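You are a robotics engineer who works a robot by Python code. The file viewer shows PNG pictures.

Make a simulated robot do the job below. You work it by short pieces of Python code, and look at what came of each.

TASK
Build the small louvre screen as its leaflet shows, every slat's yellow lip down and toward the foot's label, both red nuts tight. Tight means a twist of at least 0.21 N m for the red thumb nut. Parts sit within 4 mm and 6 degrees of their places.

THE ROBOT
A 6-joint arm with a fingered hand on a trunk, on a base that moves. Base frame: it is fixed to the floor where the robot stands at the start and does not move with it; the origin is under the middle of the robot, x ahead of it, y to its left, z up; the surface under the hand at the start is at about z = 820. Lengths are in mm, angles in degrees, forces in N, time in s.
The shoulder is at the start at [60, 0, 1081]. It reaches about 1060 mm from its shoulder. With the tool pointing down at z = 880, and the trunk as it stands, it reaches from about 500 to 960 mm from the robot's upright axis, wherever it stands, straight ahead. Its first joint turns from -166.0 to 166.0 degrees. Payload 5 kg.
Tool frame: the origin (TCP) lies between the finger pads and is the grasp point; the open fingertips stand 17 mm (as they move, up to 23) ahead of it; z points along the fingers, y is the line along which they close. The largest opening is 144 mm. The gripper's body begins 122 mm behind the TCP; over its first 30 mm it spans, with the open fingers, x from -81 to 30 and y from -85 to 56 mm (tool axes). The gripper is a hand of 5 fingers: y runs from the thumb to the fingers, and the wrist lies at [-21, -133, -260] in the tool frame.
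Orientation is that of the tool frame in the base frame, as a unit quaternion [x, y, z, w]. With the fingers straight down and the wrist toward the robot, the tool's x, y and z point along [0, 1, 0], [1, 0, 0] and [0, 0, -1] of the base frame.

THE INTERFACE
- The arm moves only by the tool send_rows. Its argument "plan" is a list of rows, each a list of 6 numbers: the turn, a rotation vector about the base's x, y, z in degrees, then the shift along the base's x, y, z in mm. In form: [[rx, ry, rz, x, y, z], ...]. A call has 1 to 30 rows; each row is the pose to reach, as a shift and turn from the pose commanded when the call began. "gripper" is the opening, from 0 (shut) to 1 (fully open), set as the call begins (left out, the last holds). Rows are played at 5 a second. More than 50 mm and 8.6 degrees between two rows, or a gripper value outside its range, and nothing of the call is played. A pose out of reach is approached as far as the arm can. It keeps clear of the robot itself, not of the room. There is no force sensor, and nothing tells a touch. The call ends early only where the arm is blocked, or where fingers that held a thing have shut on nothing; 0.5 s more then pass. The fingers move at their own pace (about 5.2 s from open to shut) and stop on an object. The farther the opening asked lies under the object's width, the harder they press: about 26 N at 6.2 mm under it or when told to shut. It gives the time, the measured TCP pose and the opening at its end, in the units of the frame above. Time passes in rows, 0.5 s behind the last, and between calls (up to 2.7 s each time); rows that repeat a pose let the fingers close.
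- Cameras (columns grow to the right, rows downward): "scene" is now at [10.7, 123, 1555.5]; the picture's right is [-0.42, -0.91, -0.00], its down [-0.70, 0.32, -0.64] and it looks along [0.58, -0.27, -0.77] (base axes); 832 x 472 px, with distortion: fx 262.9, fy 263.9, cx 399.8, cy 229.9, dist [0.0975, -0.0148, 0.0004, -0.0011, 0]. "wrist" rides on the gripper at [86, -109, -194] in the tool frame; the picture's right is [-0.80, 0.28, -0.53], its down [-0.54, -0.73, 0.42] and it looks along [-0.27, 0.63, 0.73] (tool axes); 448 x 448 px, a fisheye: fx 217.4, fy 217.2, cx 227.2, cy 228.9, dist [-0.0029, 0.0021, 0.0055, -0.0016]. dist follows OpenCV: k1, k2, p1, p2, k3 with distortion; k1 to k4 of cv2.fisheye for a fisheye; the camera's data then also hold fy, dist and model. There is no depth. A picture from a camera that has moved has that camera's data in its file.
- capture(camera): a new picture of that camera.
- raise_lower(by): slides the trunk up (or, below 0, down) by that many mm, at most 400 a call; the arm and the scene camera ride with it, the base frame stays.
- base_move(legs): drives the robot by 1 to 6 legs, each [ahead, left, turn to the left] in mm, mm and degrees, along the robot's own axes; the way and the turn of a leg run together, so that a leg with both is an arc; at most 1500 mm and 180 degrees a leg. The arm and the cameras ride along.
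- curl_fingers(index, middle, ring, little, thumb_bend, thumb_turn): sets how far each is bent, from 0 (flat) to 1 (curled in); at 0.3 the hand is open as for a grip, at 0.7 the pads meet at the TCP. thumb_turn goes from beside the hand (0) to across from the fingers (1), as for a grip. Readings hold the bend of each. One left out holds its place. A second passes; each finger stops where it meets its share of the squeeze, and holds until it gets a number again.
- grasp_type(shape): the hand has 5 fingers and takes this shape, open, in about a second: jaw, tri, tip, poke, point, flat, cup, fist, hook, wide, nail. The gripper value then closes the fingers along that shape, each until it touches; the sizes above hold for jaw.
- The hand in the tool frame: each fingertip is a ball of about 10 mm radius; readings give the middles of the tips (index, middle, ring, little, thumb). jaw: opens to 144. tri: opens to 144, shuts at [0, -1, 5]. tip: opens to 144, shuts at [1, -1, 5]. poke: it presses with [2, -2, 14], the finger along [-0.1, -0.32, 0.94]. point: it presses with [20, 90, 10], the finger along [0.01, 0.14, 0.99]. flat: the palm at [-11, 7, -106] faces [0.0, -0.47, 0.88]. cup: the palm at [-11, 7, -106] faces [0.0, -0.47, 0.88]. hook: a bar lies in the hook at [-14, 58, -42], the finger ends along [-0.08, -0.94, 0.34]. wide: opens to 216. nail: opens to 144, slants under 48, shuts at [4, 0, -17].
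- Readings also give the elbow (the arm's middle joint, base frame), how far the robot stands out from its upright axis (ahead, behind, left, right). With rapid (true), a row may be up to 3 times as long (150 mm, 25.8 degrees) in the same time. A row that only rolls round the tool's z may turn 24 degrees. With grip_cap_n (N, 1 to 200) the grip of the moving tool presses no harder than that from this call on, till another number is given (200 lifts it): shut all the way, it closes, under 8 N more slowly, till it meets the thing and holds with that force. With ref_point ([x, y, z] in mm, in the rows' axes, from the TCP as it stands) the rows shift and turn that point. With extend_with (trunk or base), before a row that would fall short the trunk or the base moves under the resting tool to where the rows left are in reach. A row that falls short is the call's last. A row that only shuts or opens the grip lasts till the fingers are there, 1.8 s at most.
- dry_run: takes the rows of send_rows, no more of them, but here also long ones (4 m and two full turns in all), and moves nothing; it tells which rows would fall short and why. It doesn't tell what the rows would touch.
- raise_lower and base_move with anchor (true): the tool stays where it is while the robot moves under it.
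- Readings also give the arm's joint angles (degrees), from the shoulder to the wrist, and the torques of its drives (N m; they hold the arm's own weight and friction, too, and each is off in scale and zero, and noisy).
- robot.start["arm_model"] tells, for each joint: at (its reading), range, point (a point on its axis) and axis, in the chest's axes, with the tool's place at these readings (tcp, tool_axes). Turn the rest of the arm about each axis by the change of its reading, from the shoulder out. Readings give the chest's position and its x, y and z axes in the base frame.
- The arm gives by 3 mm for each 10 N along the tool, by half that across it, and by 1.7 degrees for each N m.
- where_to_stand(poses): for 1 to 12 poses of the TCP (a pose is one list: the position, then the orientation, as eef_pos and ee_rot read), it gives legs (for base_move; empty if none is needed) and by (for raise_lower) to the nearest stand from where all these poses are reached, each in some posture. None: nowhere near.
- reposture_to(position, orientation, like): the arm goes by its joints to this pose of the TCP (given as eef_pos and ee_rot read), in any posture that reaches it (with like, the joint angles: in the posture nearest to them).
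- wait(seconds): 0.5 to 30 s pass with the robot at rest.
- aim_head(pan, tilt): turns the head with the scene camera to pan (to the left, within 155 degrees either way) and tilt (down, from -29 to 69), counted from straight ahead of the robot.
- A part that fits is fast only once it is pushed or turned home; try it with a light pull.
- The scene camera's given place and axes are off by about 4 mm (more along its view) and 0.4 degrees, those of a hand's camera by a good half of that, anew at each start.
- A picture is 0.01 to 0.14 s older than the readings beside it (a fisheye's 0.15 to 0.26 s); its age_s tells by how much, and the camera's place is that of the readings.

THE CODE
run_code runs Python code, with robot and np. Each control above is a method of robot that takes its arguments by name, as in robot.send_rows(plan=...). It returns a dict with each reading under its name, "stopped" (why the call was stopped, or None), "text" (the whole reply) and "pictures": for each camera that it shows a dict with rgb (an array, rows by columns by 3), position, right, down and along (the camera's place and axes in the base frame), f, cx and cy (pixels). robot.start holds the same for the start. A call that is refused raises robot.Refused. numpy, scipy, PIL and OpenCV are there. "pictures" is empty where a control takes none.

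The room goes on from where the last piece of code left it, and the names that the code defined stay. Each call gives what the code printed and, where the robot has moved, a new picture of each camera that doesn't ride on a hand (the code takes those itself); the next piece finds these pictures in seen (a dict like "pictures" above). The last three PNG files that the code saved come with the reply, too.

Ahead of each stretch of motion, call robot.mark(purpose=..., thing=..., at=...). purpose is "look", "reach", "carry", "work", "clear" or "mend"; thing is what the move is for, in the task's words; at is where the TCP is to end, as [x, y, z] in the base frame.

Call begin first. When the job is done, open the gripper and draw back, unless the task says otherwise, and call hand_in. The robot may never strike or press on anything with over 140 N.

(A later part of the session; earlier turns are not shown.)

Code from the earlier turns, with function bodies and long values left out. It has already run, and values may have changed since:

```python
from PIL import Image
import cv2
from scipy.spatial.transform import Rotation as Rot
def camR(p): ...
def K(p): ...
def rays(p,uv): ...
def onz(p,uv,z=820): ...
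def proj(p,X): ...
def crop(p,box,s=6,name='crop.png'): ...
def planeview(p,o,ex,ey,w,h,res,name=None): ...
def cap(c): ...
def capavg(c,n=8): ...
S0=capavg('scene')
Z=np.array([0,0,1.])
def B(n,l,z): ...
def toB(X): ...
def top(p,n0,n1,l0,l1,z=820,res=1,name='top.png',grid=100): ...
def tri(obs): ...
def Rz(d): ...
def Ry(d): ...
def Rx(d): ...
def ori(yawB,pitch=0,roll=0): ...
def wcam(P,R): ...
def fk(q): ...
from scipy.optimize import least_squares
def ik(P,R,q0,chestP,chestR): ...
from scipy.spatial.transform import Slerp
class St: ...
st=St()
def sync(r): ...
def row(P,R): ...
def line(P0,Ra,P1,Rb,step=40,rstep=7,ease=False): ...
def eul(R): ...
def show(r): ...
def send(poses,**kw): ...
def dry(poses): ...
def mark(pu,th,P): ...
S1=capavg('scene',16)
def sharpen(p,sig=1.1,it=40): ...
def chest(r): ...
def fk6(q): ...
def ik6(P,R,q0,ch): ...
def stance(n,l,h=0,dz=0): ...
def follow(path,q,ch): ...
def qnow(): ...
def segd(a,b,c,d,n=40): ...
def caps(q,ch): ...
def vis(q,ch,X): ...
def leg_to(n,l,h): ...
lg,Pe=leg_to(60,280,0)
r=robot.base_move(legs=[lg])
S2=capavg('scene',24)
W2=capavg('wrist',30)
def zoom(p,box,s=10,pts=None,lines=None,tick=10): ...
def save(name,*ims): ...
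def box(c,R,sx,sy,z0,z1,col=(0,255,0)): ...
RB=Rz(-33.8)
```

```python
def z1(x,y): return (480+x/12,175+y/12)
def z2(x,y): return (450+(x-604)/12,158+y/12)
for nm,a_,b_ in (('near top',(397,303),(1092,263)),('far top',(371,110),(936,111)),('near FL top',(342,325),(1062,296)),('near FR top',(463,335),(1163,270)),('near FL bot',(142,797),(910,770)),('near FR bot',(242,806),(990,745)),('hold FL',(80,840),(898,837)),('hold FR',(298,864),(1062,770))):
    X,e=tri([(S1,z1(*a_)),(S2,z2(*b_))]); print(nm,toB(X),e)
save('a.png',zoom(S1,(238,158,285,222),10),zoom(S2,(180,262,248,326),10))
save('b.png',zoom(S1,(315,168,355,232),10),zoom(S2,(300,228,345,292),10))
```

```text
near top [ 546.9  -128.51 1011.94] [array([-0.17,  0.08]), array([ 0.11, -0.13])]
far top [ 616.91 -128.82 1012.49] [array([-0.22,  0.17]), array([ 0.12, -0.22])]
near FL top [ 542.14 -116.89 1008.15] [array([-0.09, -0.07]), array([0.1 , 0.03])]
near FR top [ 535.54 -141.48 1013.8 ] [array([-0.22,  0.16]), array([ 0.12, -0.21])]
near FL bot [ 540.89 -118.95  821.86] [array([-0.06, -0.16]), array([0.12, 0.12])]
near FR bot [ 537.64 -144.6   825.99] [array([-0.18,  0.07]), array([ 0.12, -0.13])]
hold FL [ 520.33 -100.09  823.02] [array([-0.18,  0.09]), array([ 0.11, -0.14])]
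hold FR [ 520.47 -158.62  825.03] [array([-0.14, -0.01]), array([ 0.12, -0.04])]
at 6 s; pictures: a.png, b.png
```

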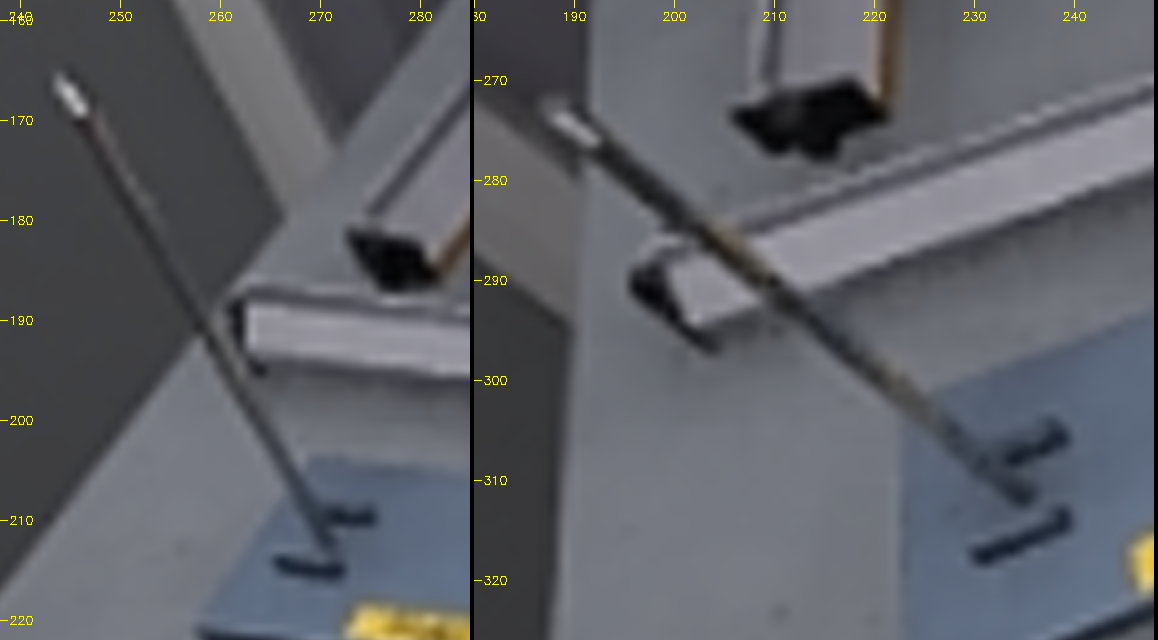

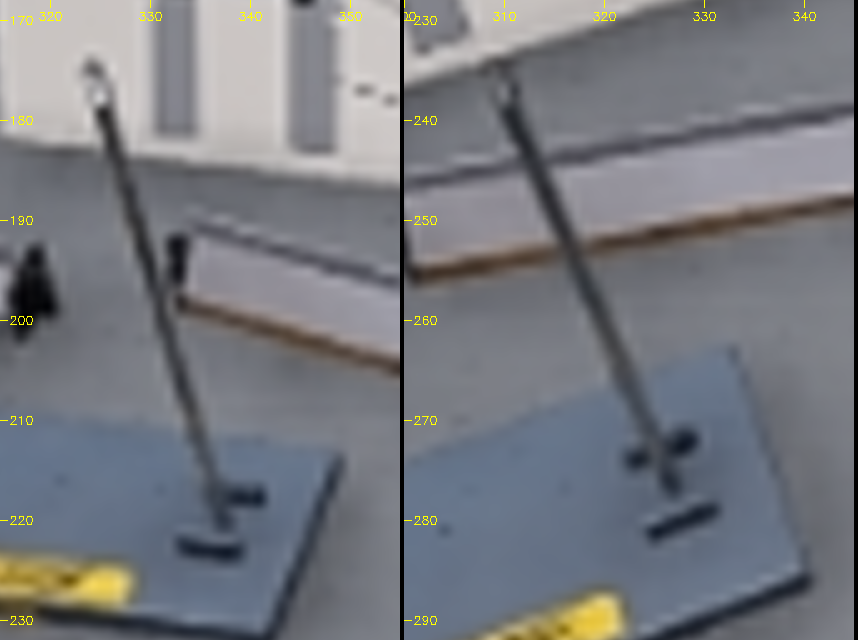

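```python
from scipy.interpolate import CubicSpline, PchipInterpolator
def route(wps,step=42,rstep=7.5,blend=40,ease=True,start=None):
    """smooth path through waypoints [(P,R),...] from the commanded pose, corners rounded"""
    wps=[start or (st.P,st.R)]+list(wps)
    dens=[wps[0]]
    for (a,Ra),(b,Rb) in zip(wps[:-1],wps[1:]): dens+=line(a,Ra,b,Rb,step/20,rstep/20)
    P=np.array([d[0] for d in dens]); Q=Rot.from_matrix([d[1] for d in dens]).as_quat()
    for i in range(1,len(Q)):
        if Q[i]@Q[i-1]<0: Q[i]*=-1
    w=int(blend/(step/20)); P2=P.copy(); Q2=Q.copy()
    for i in range(len(P)):
        k=min(w,i,len(P)-1-i); P2[i]=P[i-k:i+k+1].mean(0); Q2[i]=Q[i-k:i+k+1].mean(0)
    Rr=Rot.from_quat(Q2)
    c=np.r_[0,np.cumsum(np.maximum(np.linalg.norm(np.diff(P2,axis=0),axis=1)/step,np.degrees((Rr[1:]*Rr[:-1].inv()).magnitude())/rstep)+1e-9)]
    n=max(1,int(np.ceil(c[-1]+(1.0 if ease else 0)))); v=np.ones(n)
    if ease and n>2: v[0]=.6; v[-1]=.4
    t=np.minimum(np.cumsum(v)/v.sum()*c[-1],c[-1])
    sl=Slerp(c,Rr)
    return [(np.array([np.interp(x,c,P2[:,j]) for j in range(3)]),sl(x).as_matrix()) for x in t]
def check(path):
    qs,e,m=follow(path,qnow(),chest(st.r)); print('rows',len(path),'ik err %.1f margin %.0f maxstep %.0f'%(e,m,np.abs(np.diff(np.vstack([qnow(),qs]),axis=0)).max()),'end q',qs[-1].round(0)); return e<.5 and m>2
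def go(wps,purpose=None,thing=None,step=42,rstep=7.5,blend=40,hold=0,**kw):
    path=route(wps,step,rstep,blend); path+= [path[-1]]*hold
    assert check(path)
    if purpose: mark(purpose,thing,path[-1][0])
    while path:
        r=send(path[:30],**kw); path=path[30:]; kw={}
        if r['stopped']: break
    return r
LOG=[]
def look(n=40,scene=True):
    W=capavg('wrist',n); W['cmd']=(st.P.copy(),st.R.copy()); W['r']={k:v for k,v in st.r.items() if k!='pictures'}
    W['raw']=W['rgb']; W['rgb']=sharpen(W,1.1,25)['rgb']
    S=capavg('scene',16) if scene else None
    LOG.append((W,S)); print('LOG',len(LOG)-1); return W,S
r=go([(B(470,-230,1075),ori(-15,3,2)),(B(547,-126,1050),ori(0))],'reach','post',step=32,blend=60,gripper=38/144)
print(r['fingertips'],r['bend'])
W,S=look()
ls=box(B(547,-130,0),RB,18,29,825,1012)+box(B(617,-130,0),RB,18,29,825,1012)
save('a.png',zoom(W,(0,0,448,448),2,tick=50)); save('b.png',zoom(W,(130,200,260,330),7),zoom(W,(130,200,260,330),7,lines=ls))
```

```text
rows 17 ik err 0.0 margin 50 maxstep 6 end q [ 56.  13.  97.  21.  62. -91.]
t 10.7 stop None | B [ 545.  -125.3 1050.9] ypr [-0.1 -0.2 -0.1] | err [-2.   0.7  0.9] [-0.1  0.2 -0.1] w 39.2
   q [55.8, 13.0, 0.0, 97.2, 21.1, 62.4, -91.0] tau [-0.63, -25.93, 0.12, -16.22, 2.01, 0.17, -0.11]
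[[8.0, 27.6, 6.2], [-15.3, 29.1, 5.3], [-39.4, 30.5, 0.2], [-60.0, 33.1, -17.0], [0.3, -30.1, 3.7]] [0.6, 0.59, 0.59, 0.59, 0.59, 1.0]
LOG 0
at 11 s; pictures: scene, a.png, b.png
```

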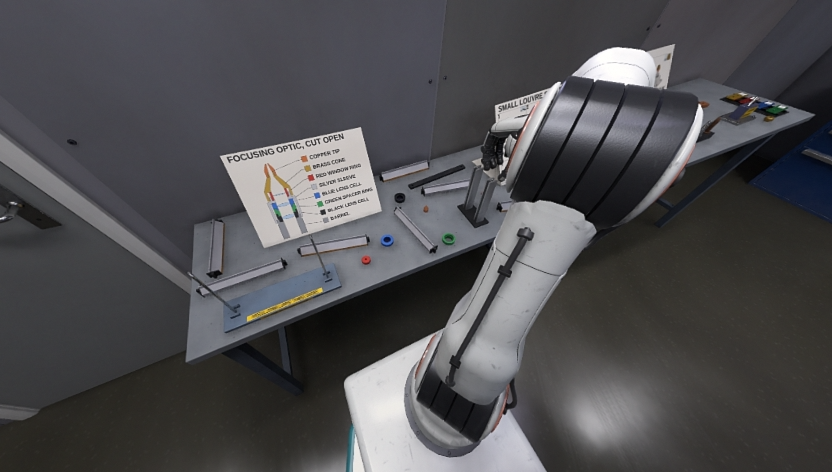

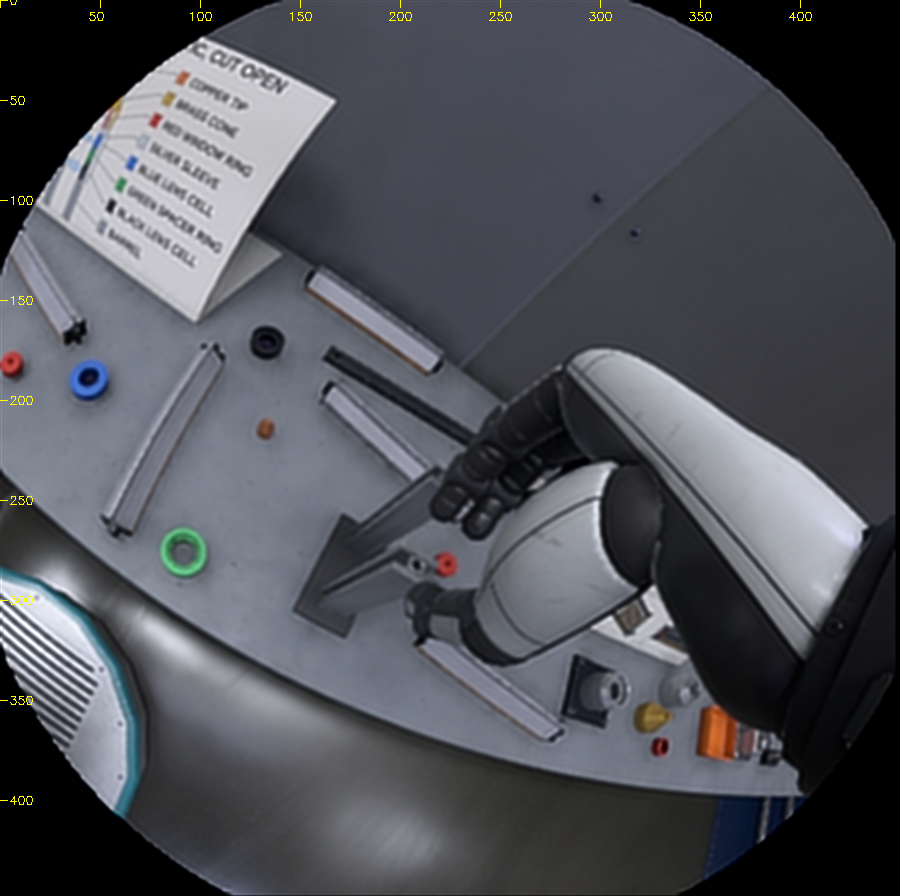

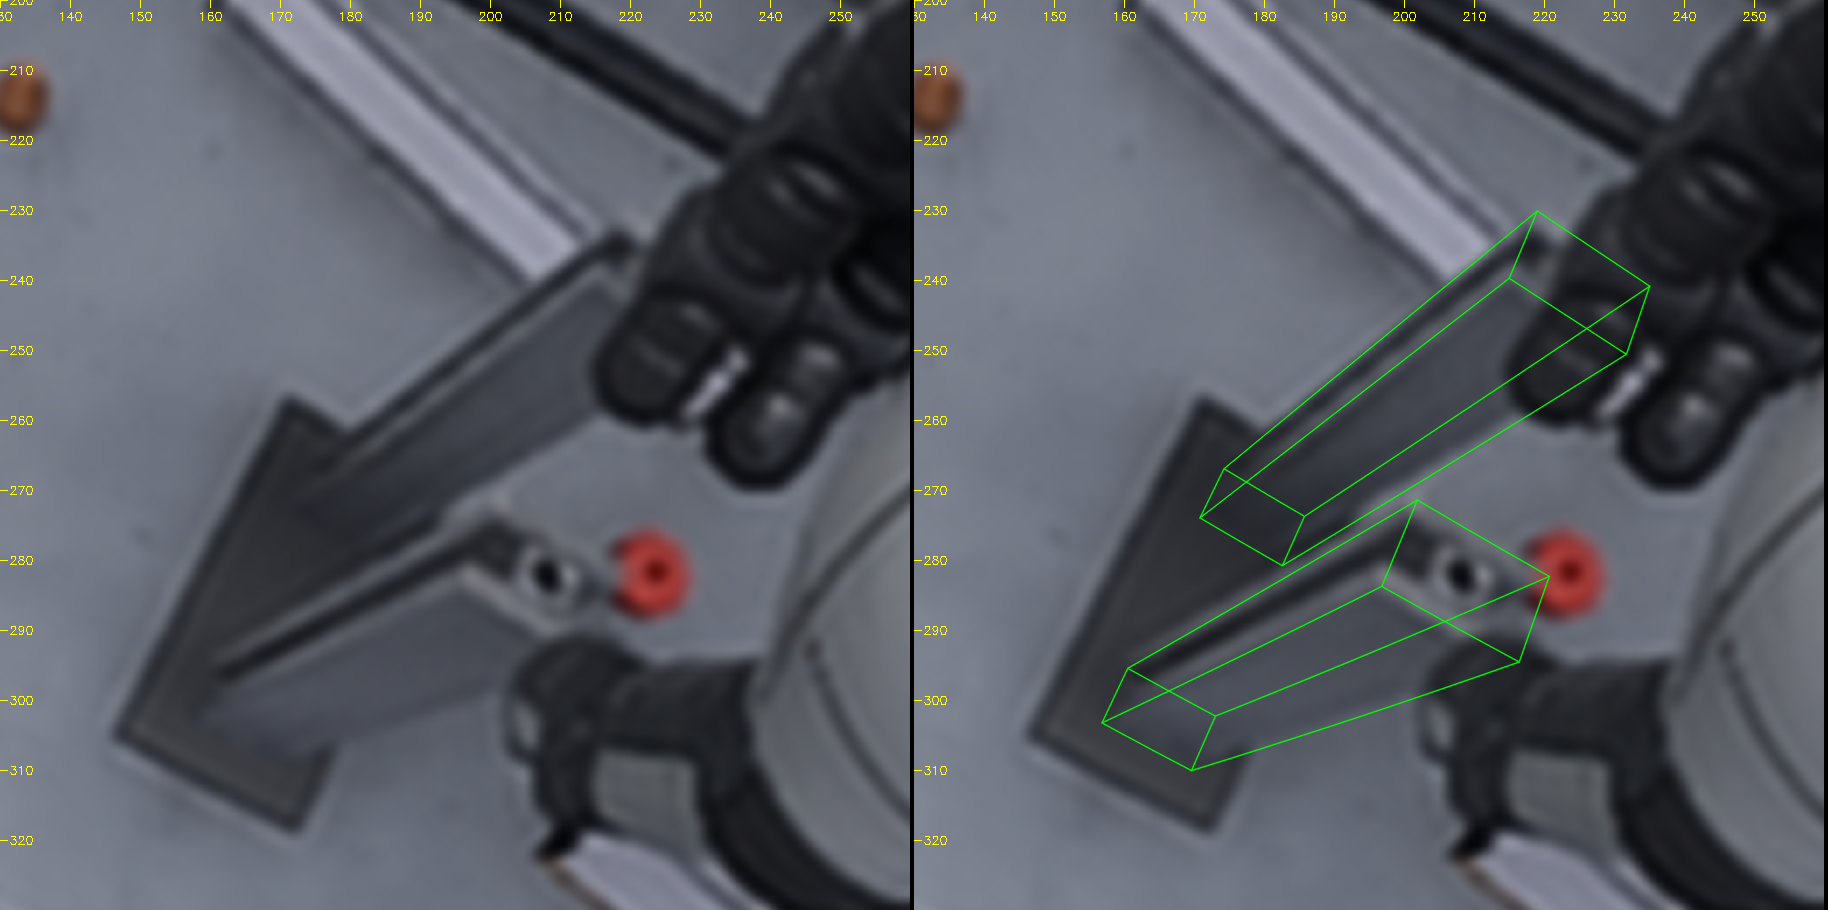

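```python
print(toB(onz(W,(208.3,282.2),1012)))
X,e=tri([(S1,z1(397,303)),(S2,z2(1092,263)),(W,(208.3,282.2))]); print(toB(X),e)
def camrel(W):
    P,R=W['cmd']; return R.T@(W['position']-P),Rot.from_matrix(R.T@camR(W)).as_rotvec(degrees=True)
print(camrel(W))
def circ(c,r,nrm,col=(0,255,0),n=24):
    nrm=nrm/np.linalg.norm(nrm); a=np.cross(nrm,[.3,.5,.81]); a/=np.linalg.norm(a); b=np.cross(nrm,a)
    Q=[c+r*(np.cos(t)*a+np.sin(t)*b) for t in np.linspace(0,2*np.pi,n+1)]
    return [(Q[i],Q[i+1],col) for i in range(n)]
def tips(W,p=None):
    P,R=W['cmd']; p=p or W; o=[]
    for t in W['r']['fingertips']:
        c=P+R@np.array(t); o+=circ(c,10,c-p['position'],(255,0,255))
    return o
save('a.png',zoom(W,(185,230,265,320),10,lines=tips(W)),zoom(S,(465,130,520,200),12,lines=tips(W,S)))
```

```text
[[ 547.41 -128.63 1012.  ]]
[ 547.37 -128.76 1011.61] [array([-0.14,  0.06]), array([ 0.06, -0.16]), array([-0.08,  0.17])]
(array([  85.85, -109.04, -194.6 ]), array([-35.31,  45.69, 142.36]))
at 11 s; pictures: a.png
```

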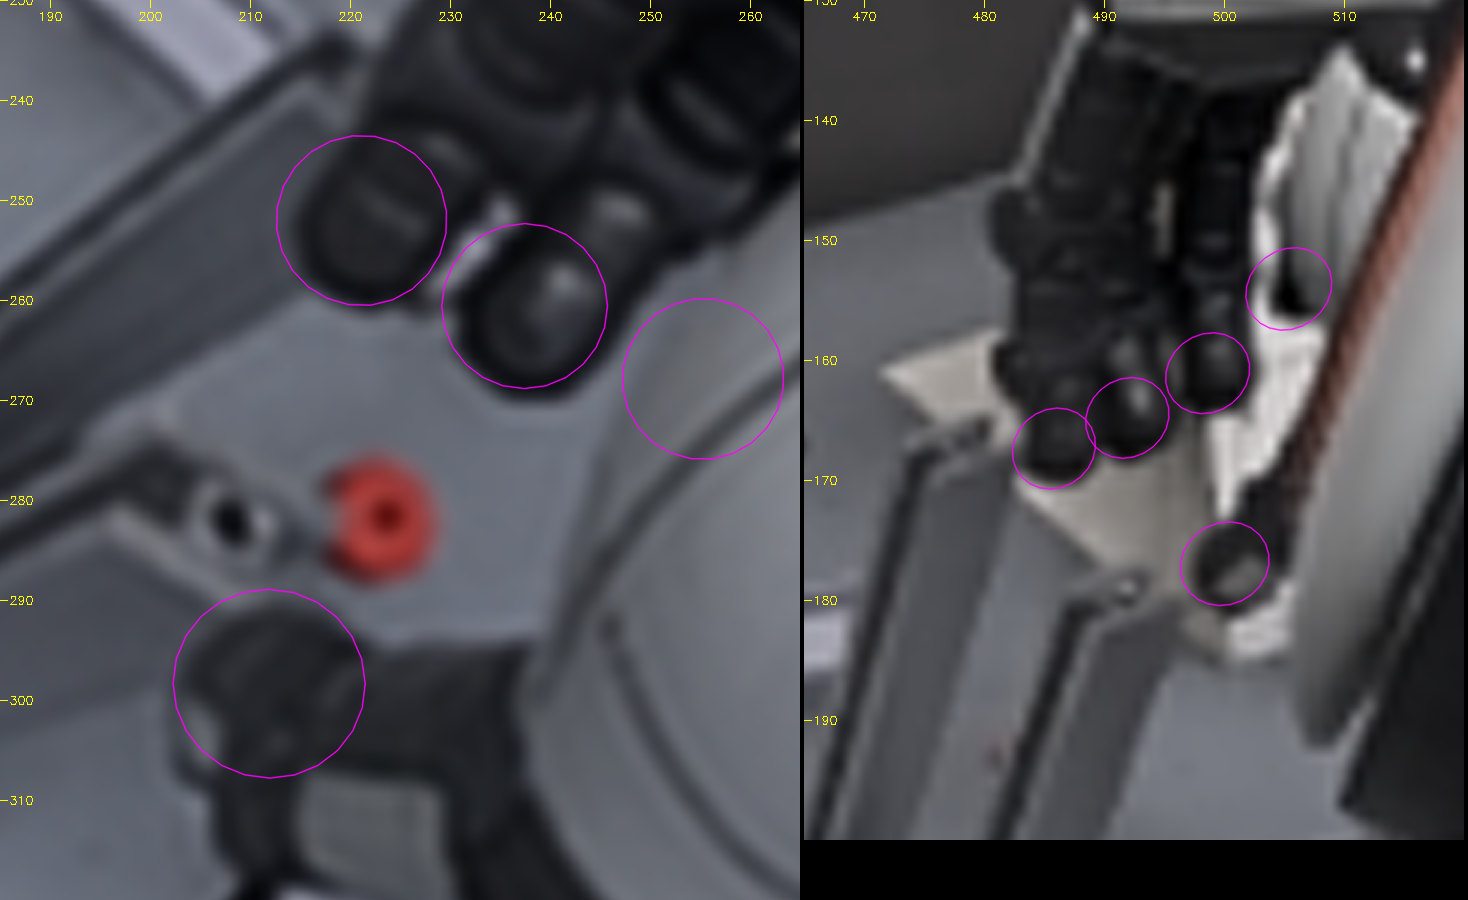

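```python
PG=B(548,-124.1,999); RGp=ori(0,3)
r=go([(PG,RGp)],'reach','post',step=20)
Wa,Sa=look()
r=send([(st.P,st.R)],gripper=0.0)
print(r['fingertips'],r['bend'])
Wb,Sb=look()
save('a.png',zoom(Wa,(140,215,260,330),7,lines=tips(Wa)),zoom(Wb,(140,215,260,330),7,lines=tips(Wb)))
```

```text
rows 4 ik err 0.0 margin 44 maxstep 4 end q [  57.   15.  103.   32.   55. -100.]
t 11.9 stop None | B [ 547.8 -122.8  998. ] ypr [ 0.   2.6 -0.2] | err [-0.2  1.3 -1. ] [-0.2  0.4 -0. ] w 39.2
   q [56.7, 14.8, 0.0, 103.5, 31.6, 55.2, -99.1] tau [-0.91, -26.26, 0.11, -15.75, 1.81, 0.37, 0.07]
LOG 1
t 13.9 stop None | B [ 547.9 -122.9  998.4] ypr [ 0.   2.6 -0.2] | err [-0.1  1.2 -0.6] [-0.2  0.4 -0. ] w 13.6
   q [56.7, 14.8, 0.0, 103.5, 31.6, 55.2, -99.1] tau [-0.4, -26.29, 0.06, -15.49, 1.88, 0.5, -0.1]
[[7.9, 16.3, 5.2], [-14.9, 15.3, 6.3], [-39.3, 10.7, -0.2], [-61.3, 13.5, -16.8], [0.8, -18.4, 3.9]] [0.67, 0.67, 0.7, 0.7, 0.65, 1.0]
LOG 2
at 14 s; pictures: scene, a.png
```

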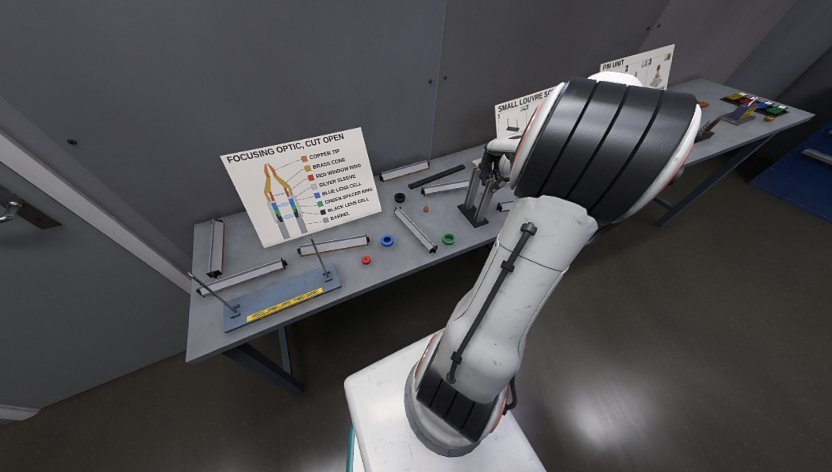

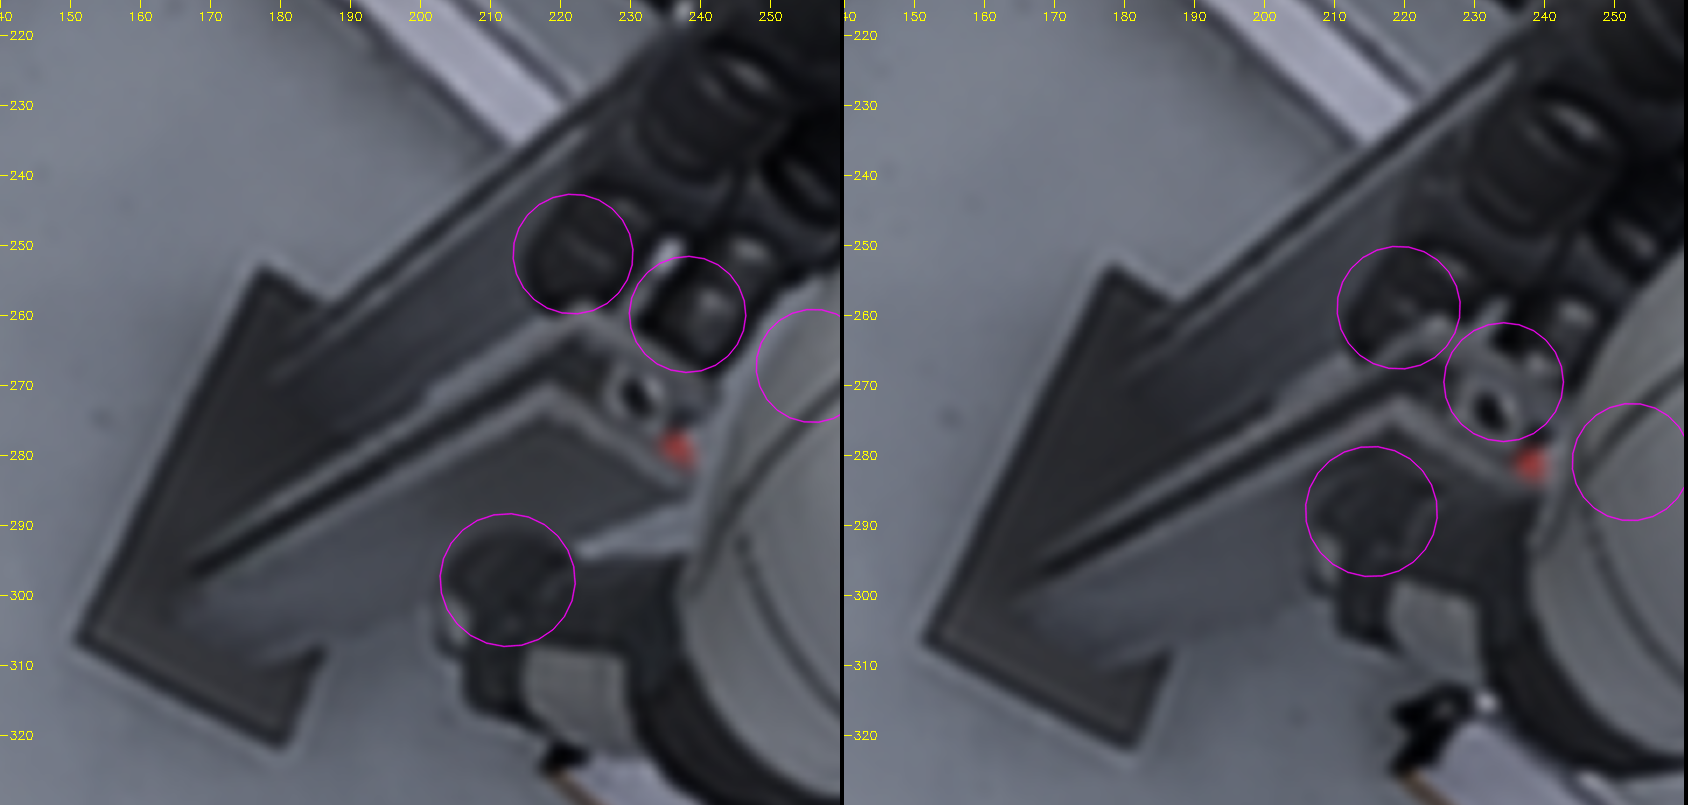

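```python
r=go([(PG+110*Z,RGp)],'carry','post',step=25)
Wc,Sc=look()
print(r['fingertips'])
save('a.png',zoom(Wc,(120,235,260,340),7),zoom(Sc,(450,110,530,235),7))
```

```text
rows 6 ik err 0.0 margin 45 maxstep 3 end q [ 57.  10.  94.  20.  68. -91.]
t 15.6 stop None | B [ 547.6 -124.3 1108.7] ypr [-0.2  3.   0.1] | err [-0.4 -0.2 -0.3] [ 0.1 -0.  -0.1] w 13.3
   q [56.9, 10.1, 0.0, 93.5, 20.3, 68.5, -91.1] tau [-0.33, -25.67, 0.03, -17.87, 2.46, 0.26, -0.06]
LOG 3
[[7.9, 16.3, 5.2], [-14.9, 15.3, 6.3], [-39.3, 10.7, -0.2], [-61.3, 13.5, -16.8], [0.8, -18.4, 3.9]]
at 16 s; pictures: scene, a.png
```

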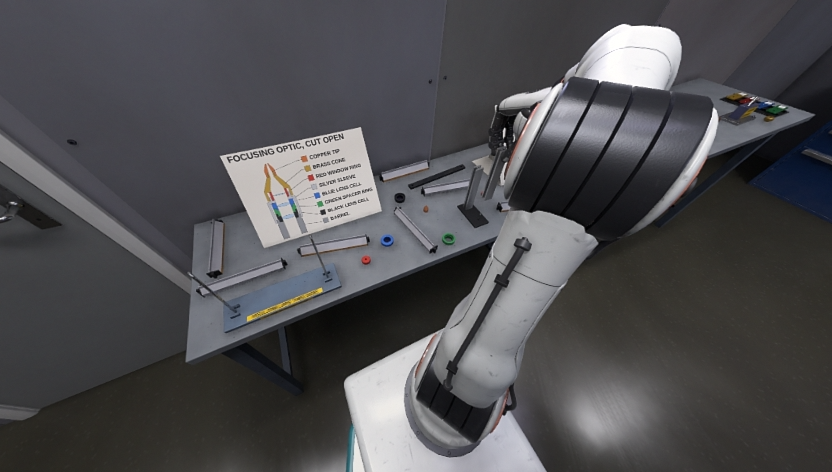

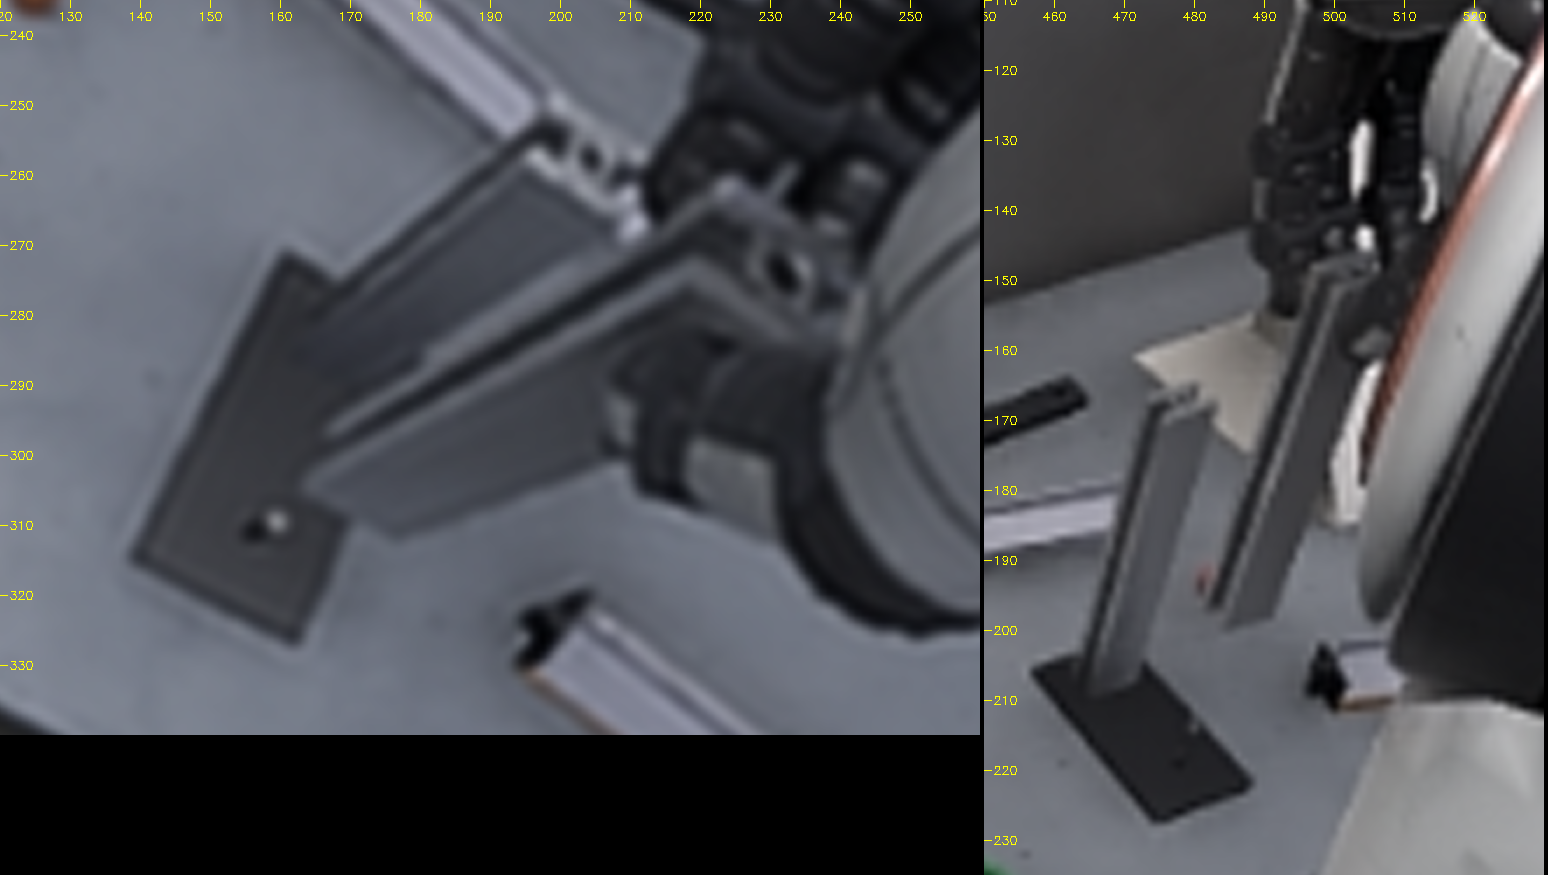

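```python
from scipy.ndimage import map_coordinates, gaussian_filter1d
def gray(p):
    if 'g' not in p: p['g']=p['rgb'].astype(np.float32).mean(2) if p['model']=='fisheye' else p['rgbf'].mean(2)
    return p['g']
def find(p,a,b,kind,nseg=4,rng_=2.5,g=None):
    """points of an image line near the 3D segment a-b. kind: dip, peak, edge, up, dn (sign along the left normal of a->b)"""
    g=gray(p) if g is None else g; out=[]; o=np.arange(-rng_-2,rng_+2.01,.1)
    for k in range(nseg):
        t=np.linspace(k/nseg,(k+1)/nseg,25); q=proj(p,a+(b-a)*t[:,None])
        d=q[-1]-q[0]; d/=np.linalg.norm(d); nr=np.array([d[1],-d[0]])
        Q=q[:,None]+o[None,:,None]*nr
        pr=map_coordinates(g,[Q[...,1],Q[...,0]],order=3,mode='nearest').mean(0)
        if kind in('dip','peak'): sc=gaussian_filter1d(pr,8,order=2)*(1 if kind=='dip' else -1)*100
        else:
            sc=gaussian_filter1d(pr,4,order=1)*10; sc={'edge':np.abs(sc),'up':sc,'dn':-sc}[kind]
        m=np.abs(o)<=rng_; i=np.where(m)[0][np.argmax(sc[m])]
        if abs(o[i])>rng_-.15: continue
        di=.5*(sc[i-1]-sc[i+1])/(sc[i-1]-2*sc[i]+sc[i+1])
        out.append((q[12]+(o[i]+.1*di)*nr,sc[i]))
    return out
def lres(p,a,b,uv):
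    d=rays(p,uv); nn=np.cross(a-p['position'],b-p['position']); nn/=np.linalg.norm(nn); return (d@nn)*p['f']
def fitrod(views,n,l,z0=860,z1=1015,rng_=2.5):
    x=np.array([n,l],float)
    for it in range(2):
        obs=[(p,[u for u,sc in find(p,B(*x,z0),B(*x,z1),'dip',6,rng_)]) for p in views]
        f=lambda x: np.concatenate([lres(p,B(*x,800),B(*x,1000),u) for p,u in obs if u])
        x=least_squares(f,x,loss='soft_l1',f_scale=.15).x
    print(x,f(x)); return x
rodR=fitrod([S0,S1,S2],543,436); rodL=fitrod([S0,S1,S2],543,686)
for rod,u1,u2 in ((rodR,(324.2,174.4),(309.2,234.5)),(rodL,(243.8,165.7),(187.4,272.3))):
    for p,u in ((S1,u1),(S2,u2)):
        print(least_squares(lambda z: proj(p,B(*rod,z[0]))[0]-u,[1040]).x,end=' ')
for rod,u2 in ((rodR,(327,277)),(rodL,(235,311.7))): print(least_squares(lambda z: proj(S2,B(*rod,z[0]))[0]-u2,[830]).x)
```

```text
[541.76 436.5 ] [ 0.15  0.02 -0.02 -0.06  0.    0.13  0.04 -0.09 -0.09  0.   -0.03  0.08  0.06  0.05 -0.03 -0.04 -0.13]
[541.21 688.71] [ 0.34  0.21  0.08 -0.17 -0.19 -0.11  0.38  0.17  0.06 -0.08 -0.11 -0.22  0.18 -0.02 -0.05  0.15 -0.09 -0.08]
[1040.04] [1036.76] [1037.22] [1039.01] [826.25]
[828.17]
at 16 s; pictures: none, as the robot has not moved
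```

```python
def Rv(v): return Rot.from_rotvec(v,degrees=True).as_matrix()
PD=dict(d=16.,w=28.,L=187.)
def postpose(x): return B(*x[:3]),RB@Rv(x[3:6])     # bottom centre, rotation (local axes n,l,z)
def postfeat(x,D,view):
    c,R=postpose(x); d,w,Lp=D['d']/2,D['w']/2,D['L']; f=lambda *v: c+R@np.array(v)
    if view=='w':
        return [(f(0,w,15),f(0,w,Lp-15),'dip',6),(f(-d,-w,8),f(-d,-w,Lp-75),'edge',4),(f(-d,w-5,0),f(-d,-w+5,0),'edge',2)]
    return [(f(0,w,15),f(0,w,Lp-15),'dip',6),(f(-d,-w,8),f(-d,-w,Lp-45),'edge',5),(f(-d,w-5,0),f(-d,-w+5,0),'edge',1)]
def fitgen(x,feats,pts=(),prior=None,rngs=(3,1.5,1.2),minsc=1.5,verbose=True):
    x=np.array(x,float); x0=x.copy()
    for rg in rngs:
        obs=[[ [u for u,sc in find(p,a,b,k,ns,rg) if sc>minsc] for a,b,k,ns in ff(x)] for p,ff in feats]
        def f(x,sep=False):
            o=[lres(p,a,b,u) for (p,ff),ob in zip(feats,obs) for (a,b,k,ns),u in zip(ff(x),ob) if u]
            o+=[(proj(p,fx(x))[0]-uv)*wt for p,fx,uv,wt in pts]
            if prior is not None: o.append(prior(x))
            return o if sep else np.concatenate(o)
        res=least_squares(f,x,loss='soft_l1',f_scale=.2); x=res.x
    if verbose:
        print('fit',x,'\n sd',.15*np.sqrt(np.diag(np.linalg.pinv(res.jac.T@res.jac))))
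        if verbose>1: print([o.round(1).tolist() for o in f(x,True)])
    return x
def postlines(x,D=PD):
    c,R=postpose(x); return box(c,R,D['d'],D['w'],0,D['L'])
DD=lambda x: dict(d=16.,w=x[6],L=x[7])
x=fitgen([541,-129,935,0,1,0,28,187],[(Wc,lambda x:postfeat(x,DD(x),'w')),(Sc,lambda x:postfeat(x,DD(x),'s'))],
  pts=[(Wc,lambda x:postpose(x)[0]+postpose(x)[1][:,2]*x[7],(232.1,273.9),1)],prior=lambda x:np.array([(x[2]-935)*.05,(x[7]-187)*.05,(x[6]-28)*.05,x[5]*.05]),verbose=2)
save('a.png',zoom(Wc,(140,245,260,330),8,lines=postlines(x,DD(x))),zoom(Sc,(470,135,520,210),9,lines=postlines(x,DD(x))))
```

```text
fit [ 535.31 -119.05  945.83    2.03    2.03   -3.32   26.04  182.48] 
 sd [0.93 0.73 3.27 0.45 0.59 2.66 0.71 3.66]
[[0.1, 0.0, 0.0, 0.0, 0.1, 0.1], [-0.5, -0.1, -0.0, 0.1], [0.2, -0.0], [-0.1, -0.1, -0.1, -0.2, -0.2, -0.0], [0.4, 0.4, 0.6, 0.4], [-0.5], [0.1, 0.1], [0.5, -0.2, -0.1, -0.2]]
at 16 s; pictures: a.png
```

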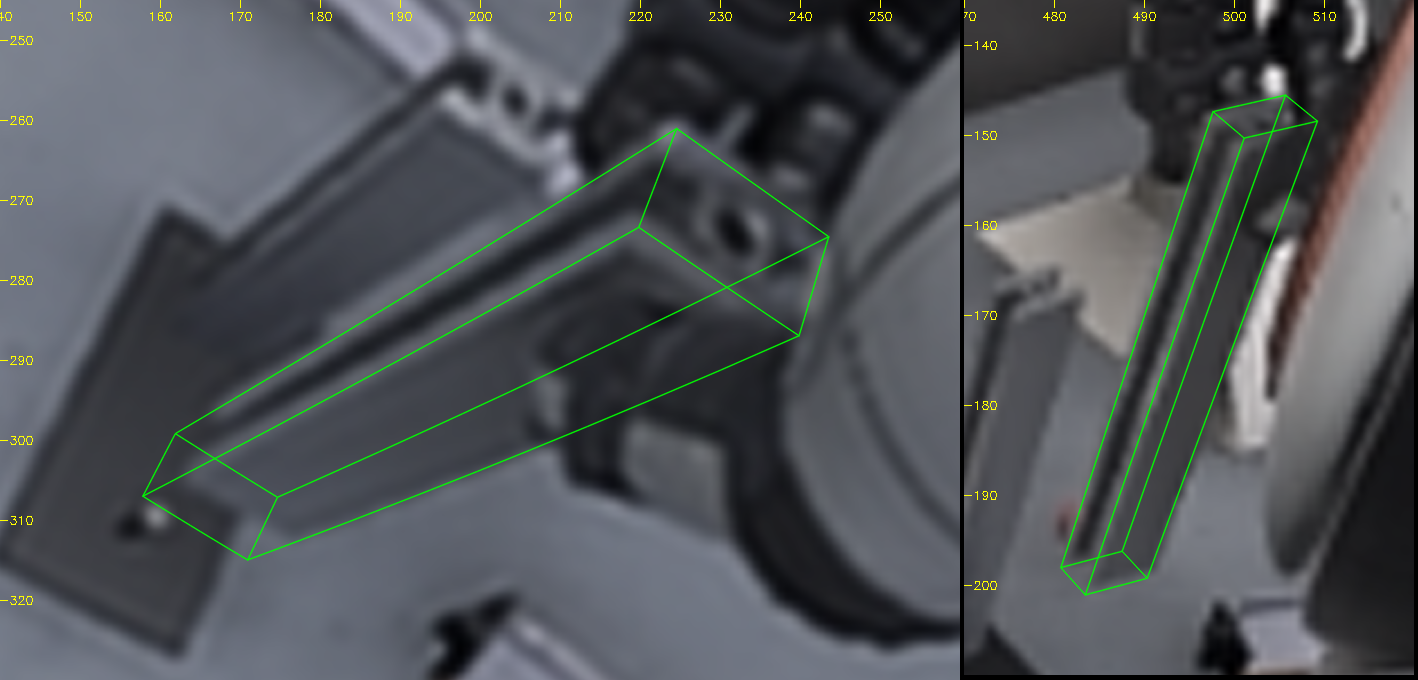

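```python
def ppt(*v): 
    return lambda x: postpose(x)[0]+postpose(x)[1]@(np.array(v)*[DD(x)['d']/2,x[6]/2,x[7]])
DD=lambda x: dict(d=x[8],w=x[6],L=x[7])
PP=[(ppt(-1,1,0),(163.1,304.3)),(ppt(-1,-1,0),(176.3,312.2)),(ppt(1,1,0),(166.5,296.3)),(ppt(0,0,1),(232.1,273.9)),(ppt(-1,1,1),(218,275.3)),(ppt(1,1,1),(223.5,260))]
pri=lambda x:np.array([(x[2]-935)*.5,(x[7]-187)*.3,(x[6]-28)*.05,x[5]*.05,(x[8]-17)*.1])
x=fitgen([541,-129,935,0,1,0,28,187,17],[],pts=[(Wc,a,b,1) for a,b in PP],prior=pri,verbose=2)
x=fitgen(x,[(Wc,lambda x:postfeat(x,DD(x),'w')),(Sc,lambda x:postfeat(x,DD(x),'s'))],pts=[(Wc,a,b,.5) for a,b in PP],prior=pri,rngs=(1.5,1.2),verbose=2)
save('a.png',zoom(Wc,(140,245,260,330),8,lines=postlines(x,DD(x))),zoom(Sc,(470,135,520,210),9,lines=postlines(x,DD(x))))
```

```text
fit [ 548.26 -127.73  935.06    0.14   -0.93   -0.09   28.04  187.33   18.86] 
 sd [0.35 0.27 0.3  0.14 0.16 0.63 0.45 0.59 0.35]
[[-0.6, 0.5], [0.1, -0.0], [0.1, -0.7], [-0.3, 0.1], [0.3, -0.2], [-0.0, 0.1], [0.0, 0.1, 0.0, -0.0, 0.2]]
fit [ 547.63 -128.13  935.23    0.     -0.98   -0.23   28.2   187.76   18.34] 
 sd [0.3  0.25 0.36 0.16 0.2  0.88 0.31 0.89 0.48]
[[-0.1, -0.1, -0.1, -0.1, -0.0, 0.0], [0.0, -0.0, -0.1, -0.1], [-0.1, -0.1], [0.7, 0.6, 0.5, 0.4, 0.2, 0.3], [0.9, 0.8, 0.8, 0.5], [0.1], [-0.3, 0.4], [0.2, 0.1], [0.1, -0.1], [-0.1, 0.2], [0.2, -0.0], [-0.0, 0.3], [0.1, 0.2, 0.0, -0.0, 0.1]]
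at 16 s; pictures: a.png
```

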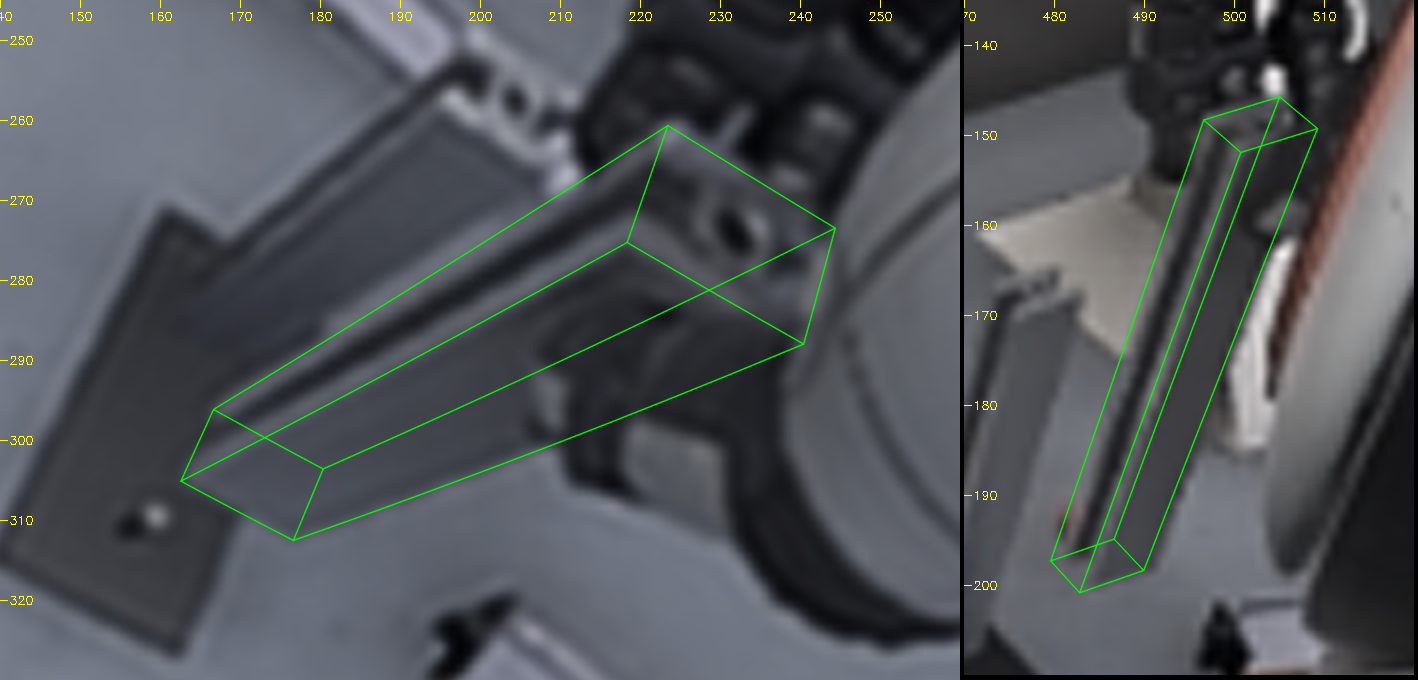

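```python
for W,S in LOG: print(camrel(W),toB(S['position']))
def inhand(c,R,cmd=None):
    P,Rt=cmd or (st.P,st.R); return Rt.T@(c-P),Rt.T@R
def tcp_for(c,R,H):
    Rt=R@H[1].T; return c-Rt@H[0],Rt
H=inhand(*postpose(x)); print(H[0])
tgt=tcp_for(B(*rodR,1095),RB,H)
r=go([(B(545,250,1255),tgt[1]),tgt],'carry','post',step=42)
W,S=look(); c=st.P+st.R@H[0]
x0=np.r_[toB(c),0,0,0,28,187,18]
ls=postlines(x0,DD(x0))+[(B(*rodR,828),B(*rodR,1038.5),(255,0,0)),(B(*rodL,828),B(*rodL,1038.5),(255,0,0))]
save('a.png',zoom(W,(0,0,448,448),2,tick=50,lines=ls),zoom(S,(265,110,365,290),5,lines=ls))
save('b.png',zoom(W,(120,250,250,330),12))
```

```text
(array([  85.85, -109.04, -194.6 ]), array([-35.31,  45.69, 142.36])) [  71.01  401.93 1555.6 ]
(array([  85.73, -108.36, -193.44]), array([-35.25,  45.34, 142.41])) [  71.06  401.85 1555.6 ]
(array([  85.76, -108.49, -193.74]), array([-35.28,  45.37, 142.39])) [  71.01  401.93 1555.6 ]
(array([  84.68, -108.84, -193.86]), array([-35.  ,  45.96, 142.44])) [  71.06  401.85 1555.5 ]
[ -4.03  -9.46 173.52]
rows 16 ik err 0.0 margin 37 maxstep 9 end q [-26. -20. 102. -39.  75.   8.]
t 20.0 stop None | B [ 544.2  440.1 1269.5] ypr [ 0.2  2.  -0.2] | err [-0.8 -0.4  0.8] [-0.2  0.  -0.1] w 13.3
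   q [-25.9, -20.5, 0.0, 102.1, -39.0, 74.9, 8.1] tau [-0.13, -12.78, 0.25, -18.12, -0.92, -2.37, -0.09]
LOG 4
at 20 s; pictures: scene, a.png, b.png
```

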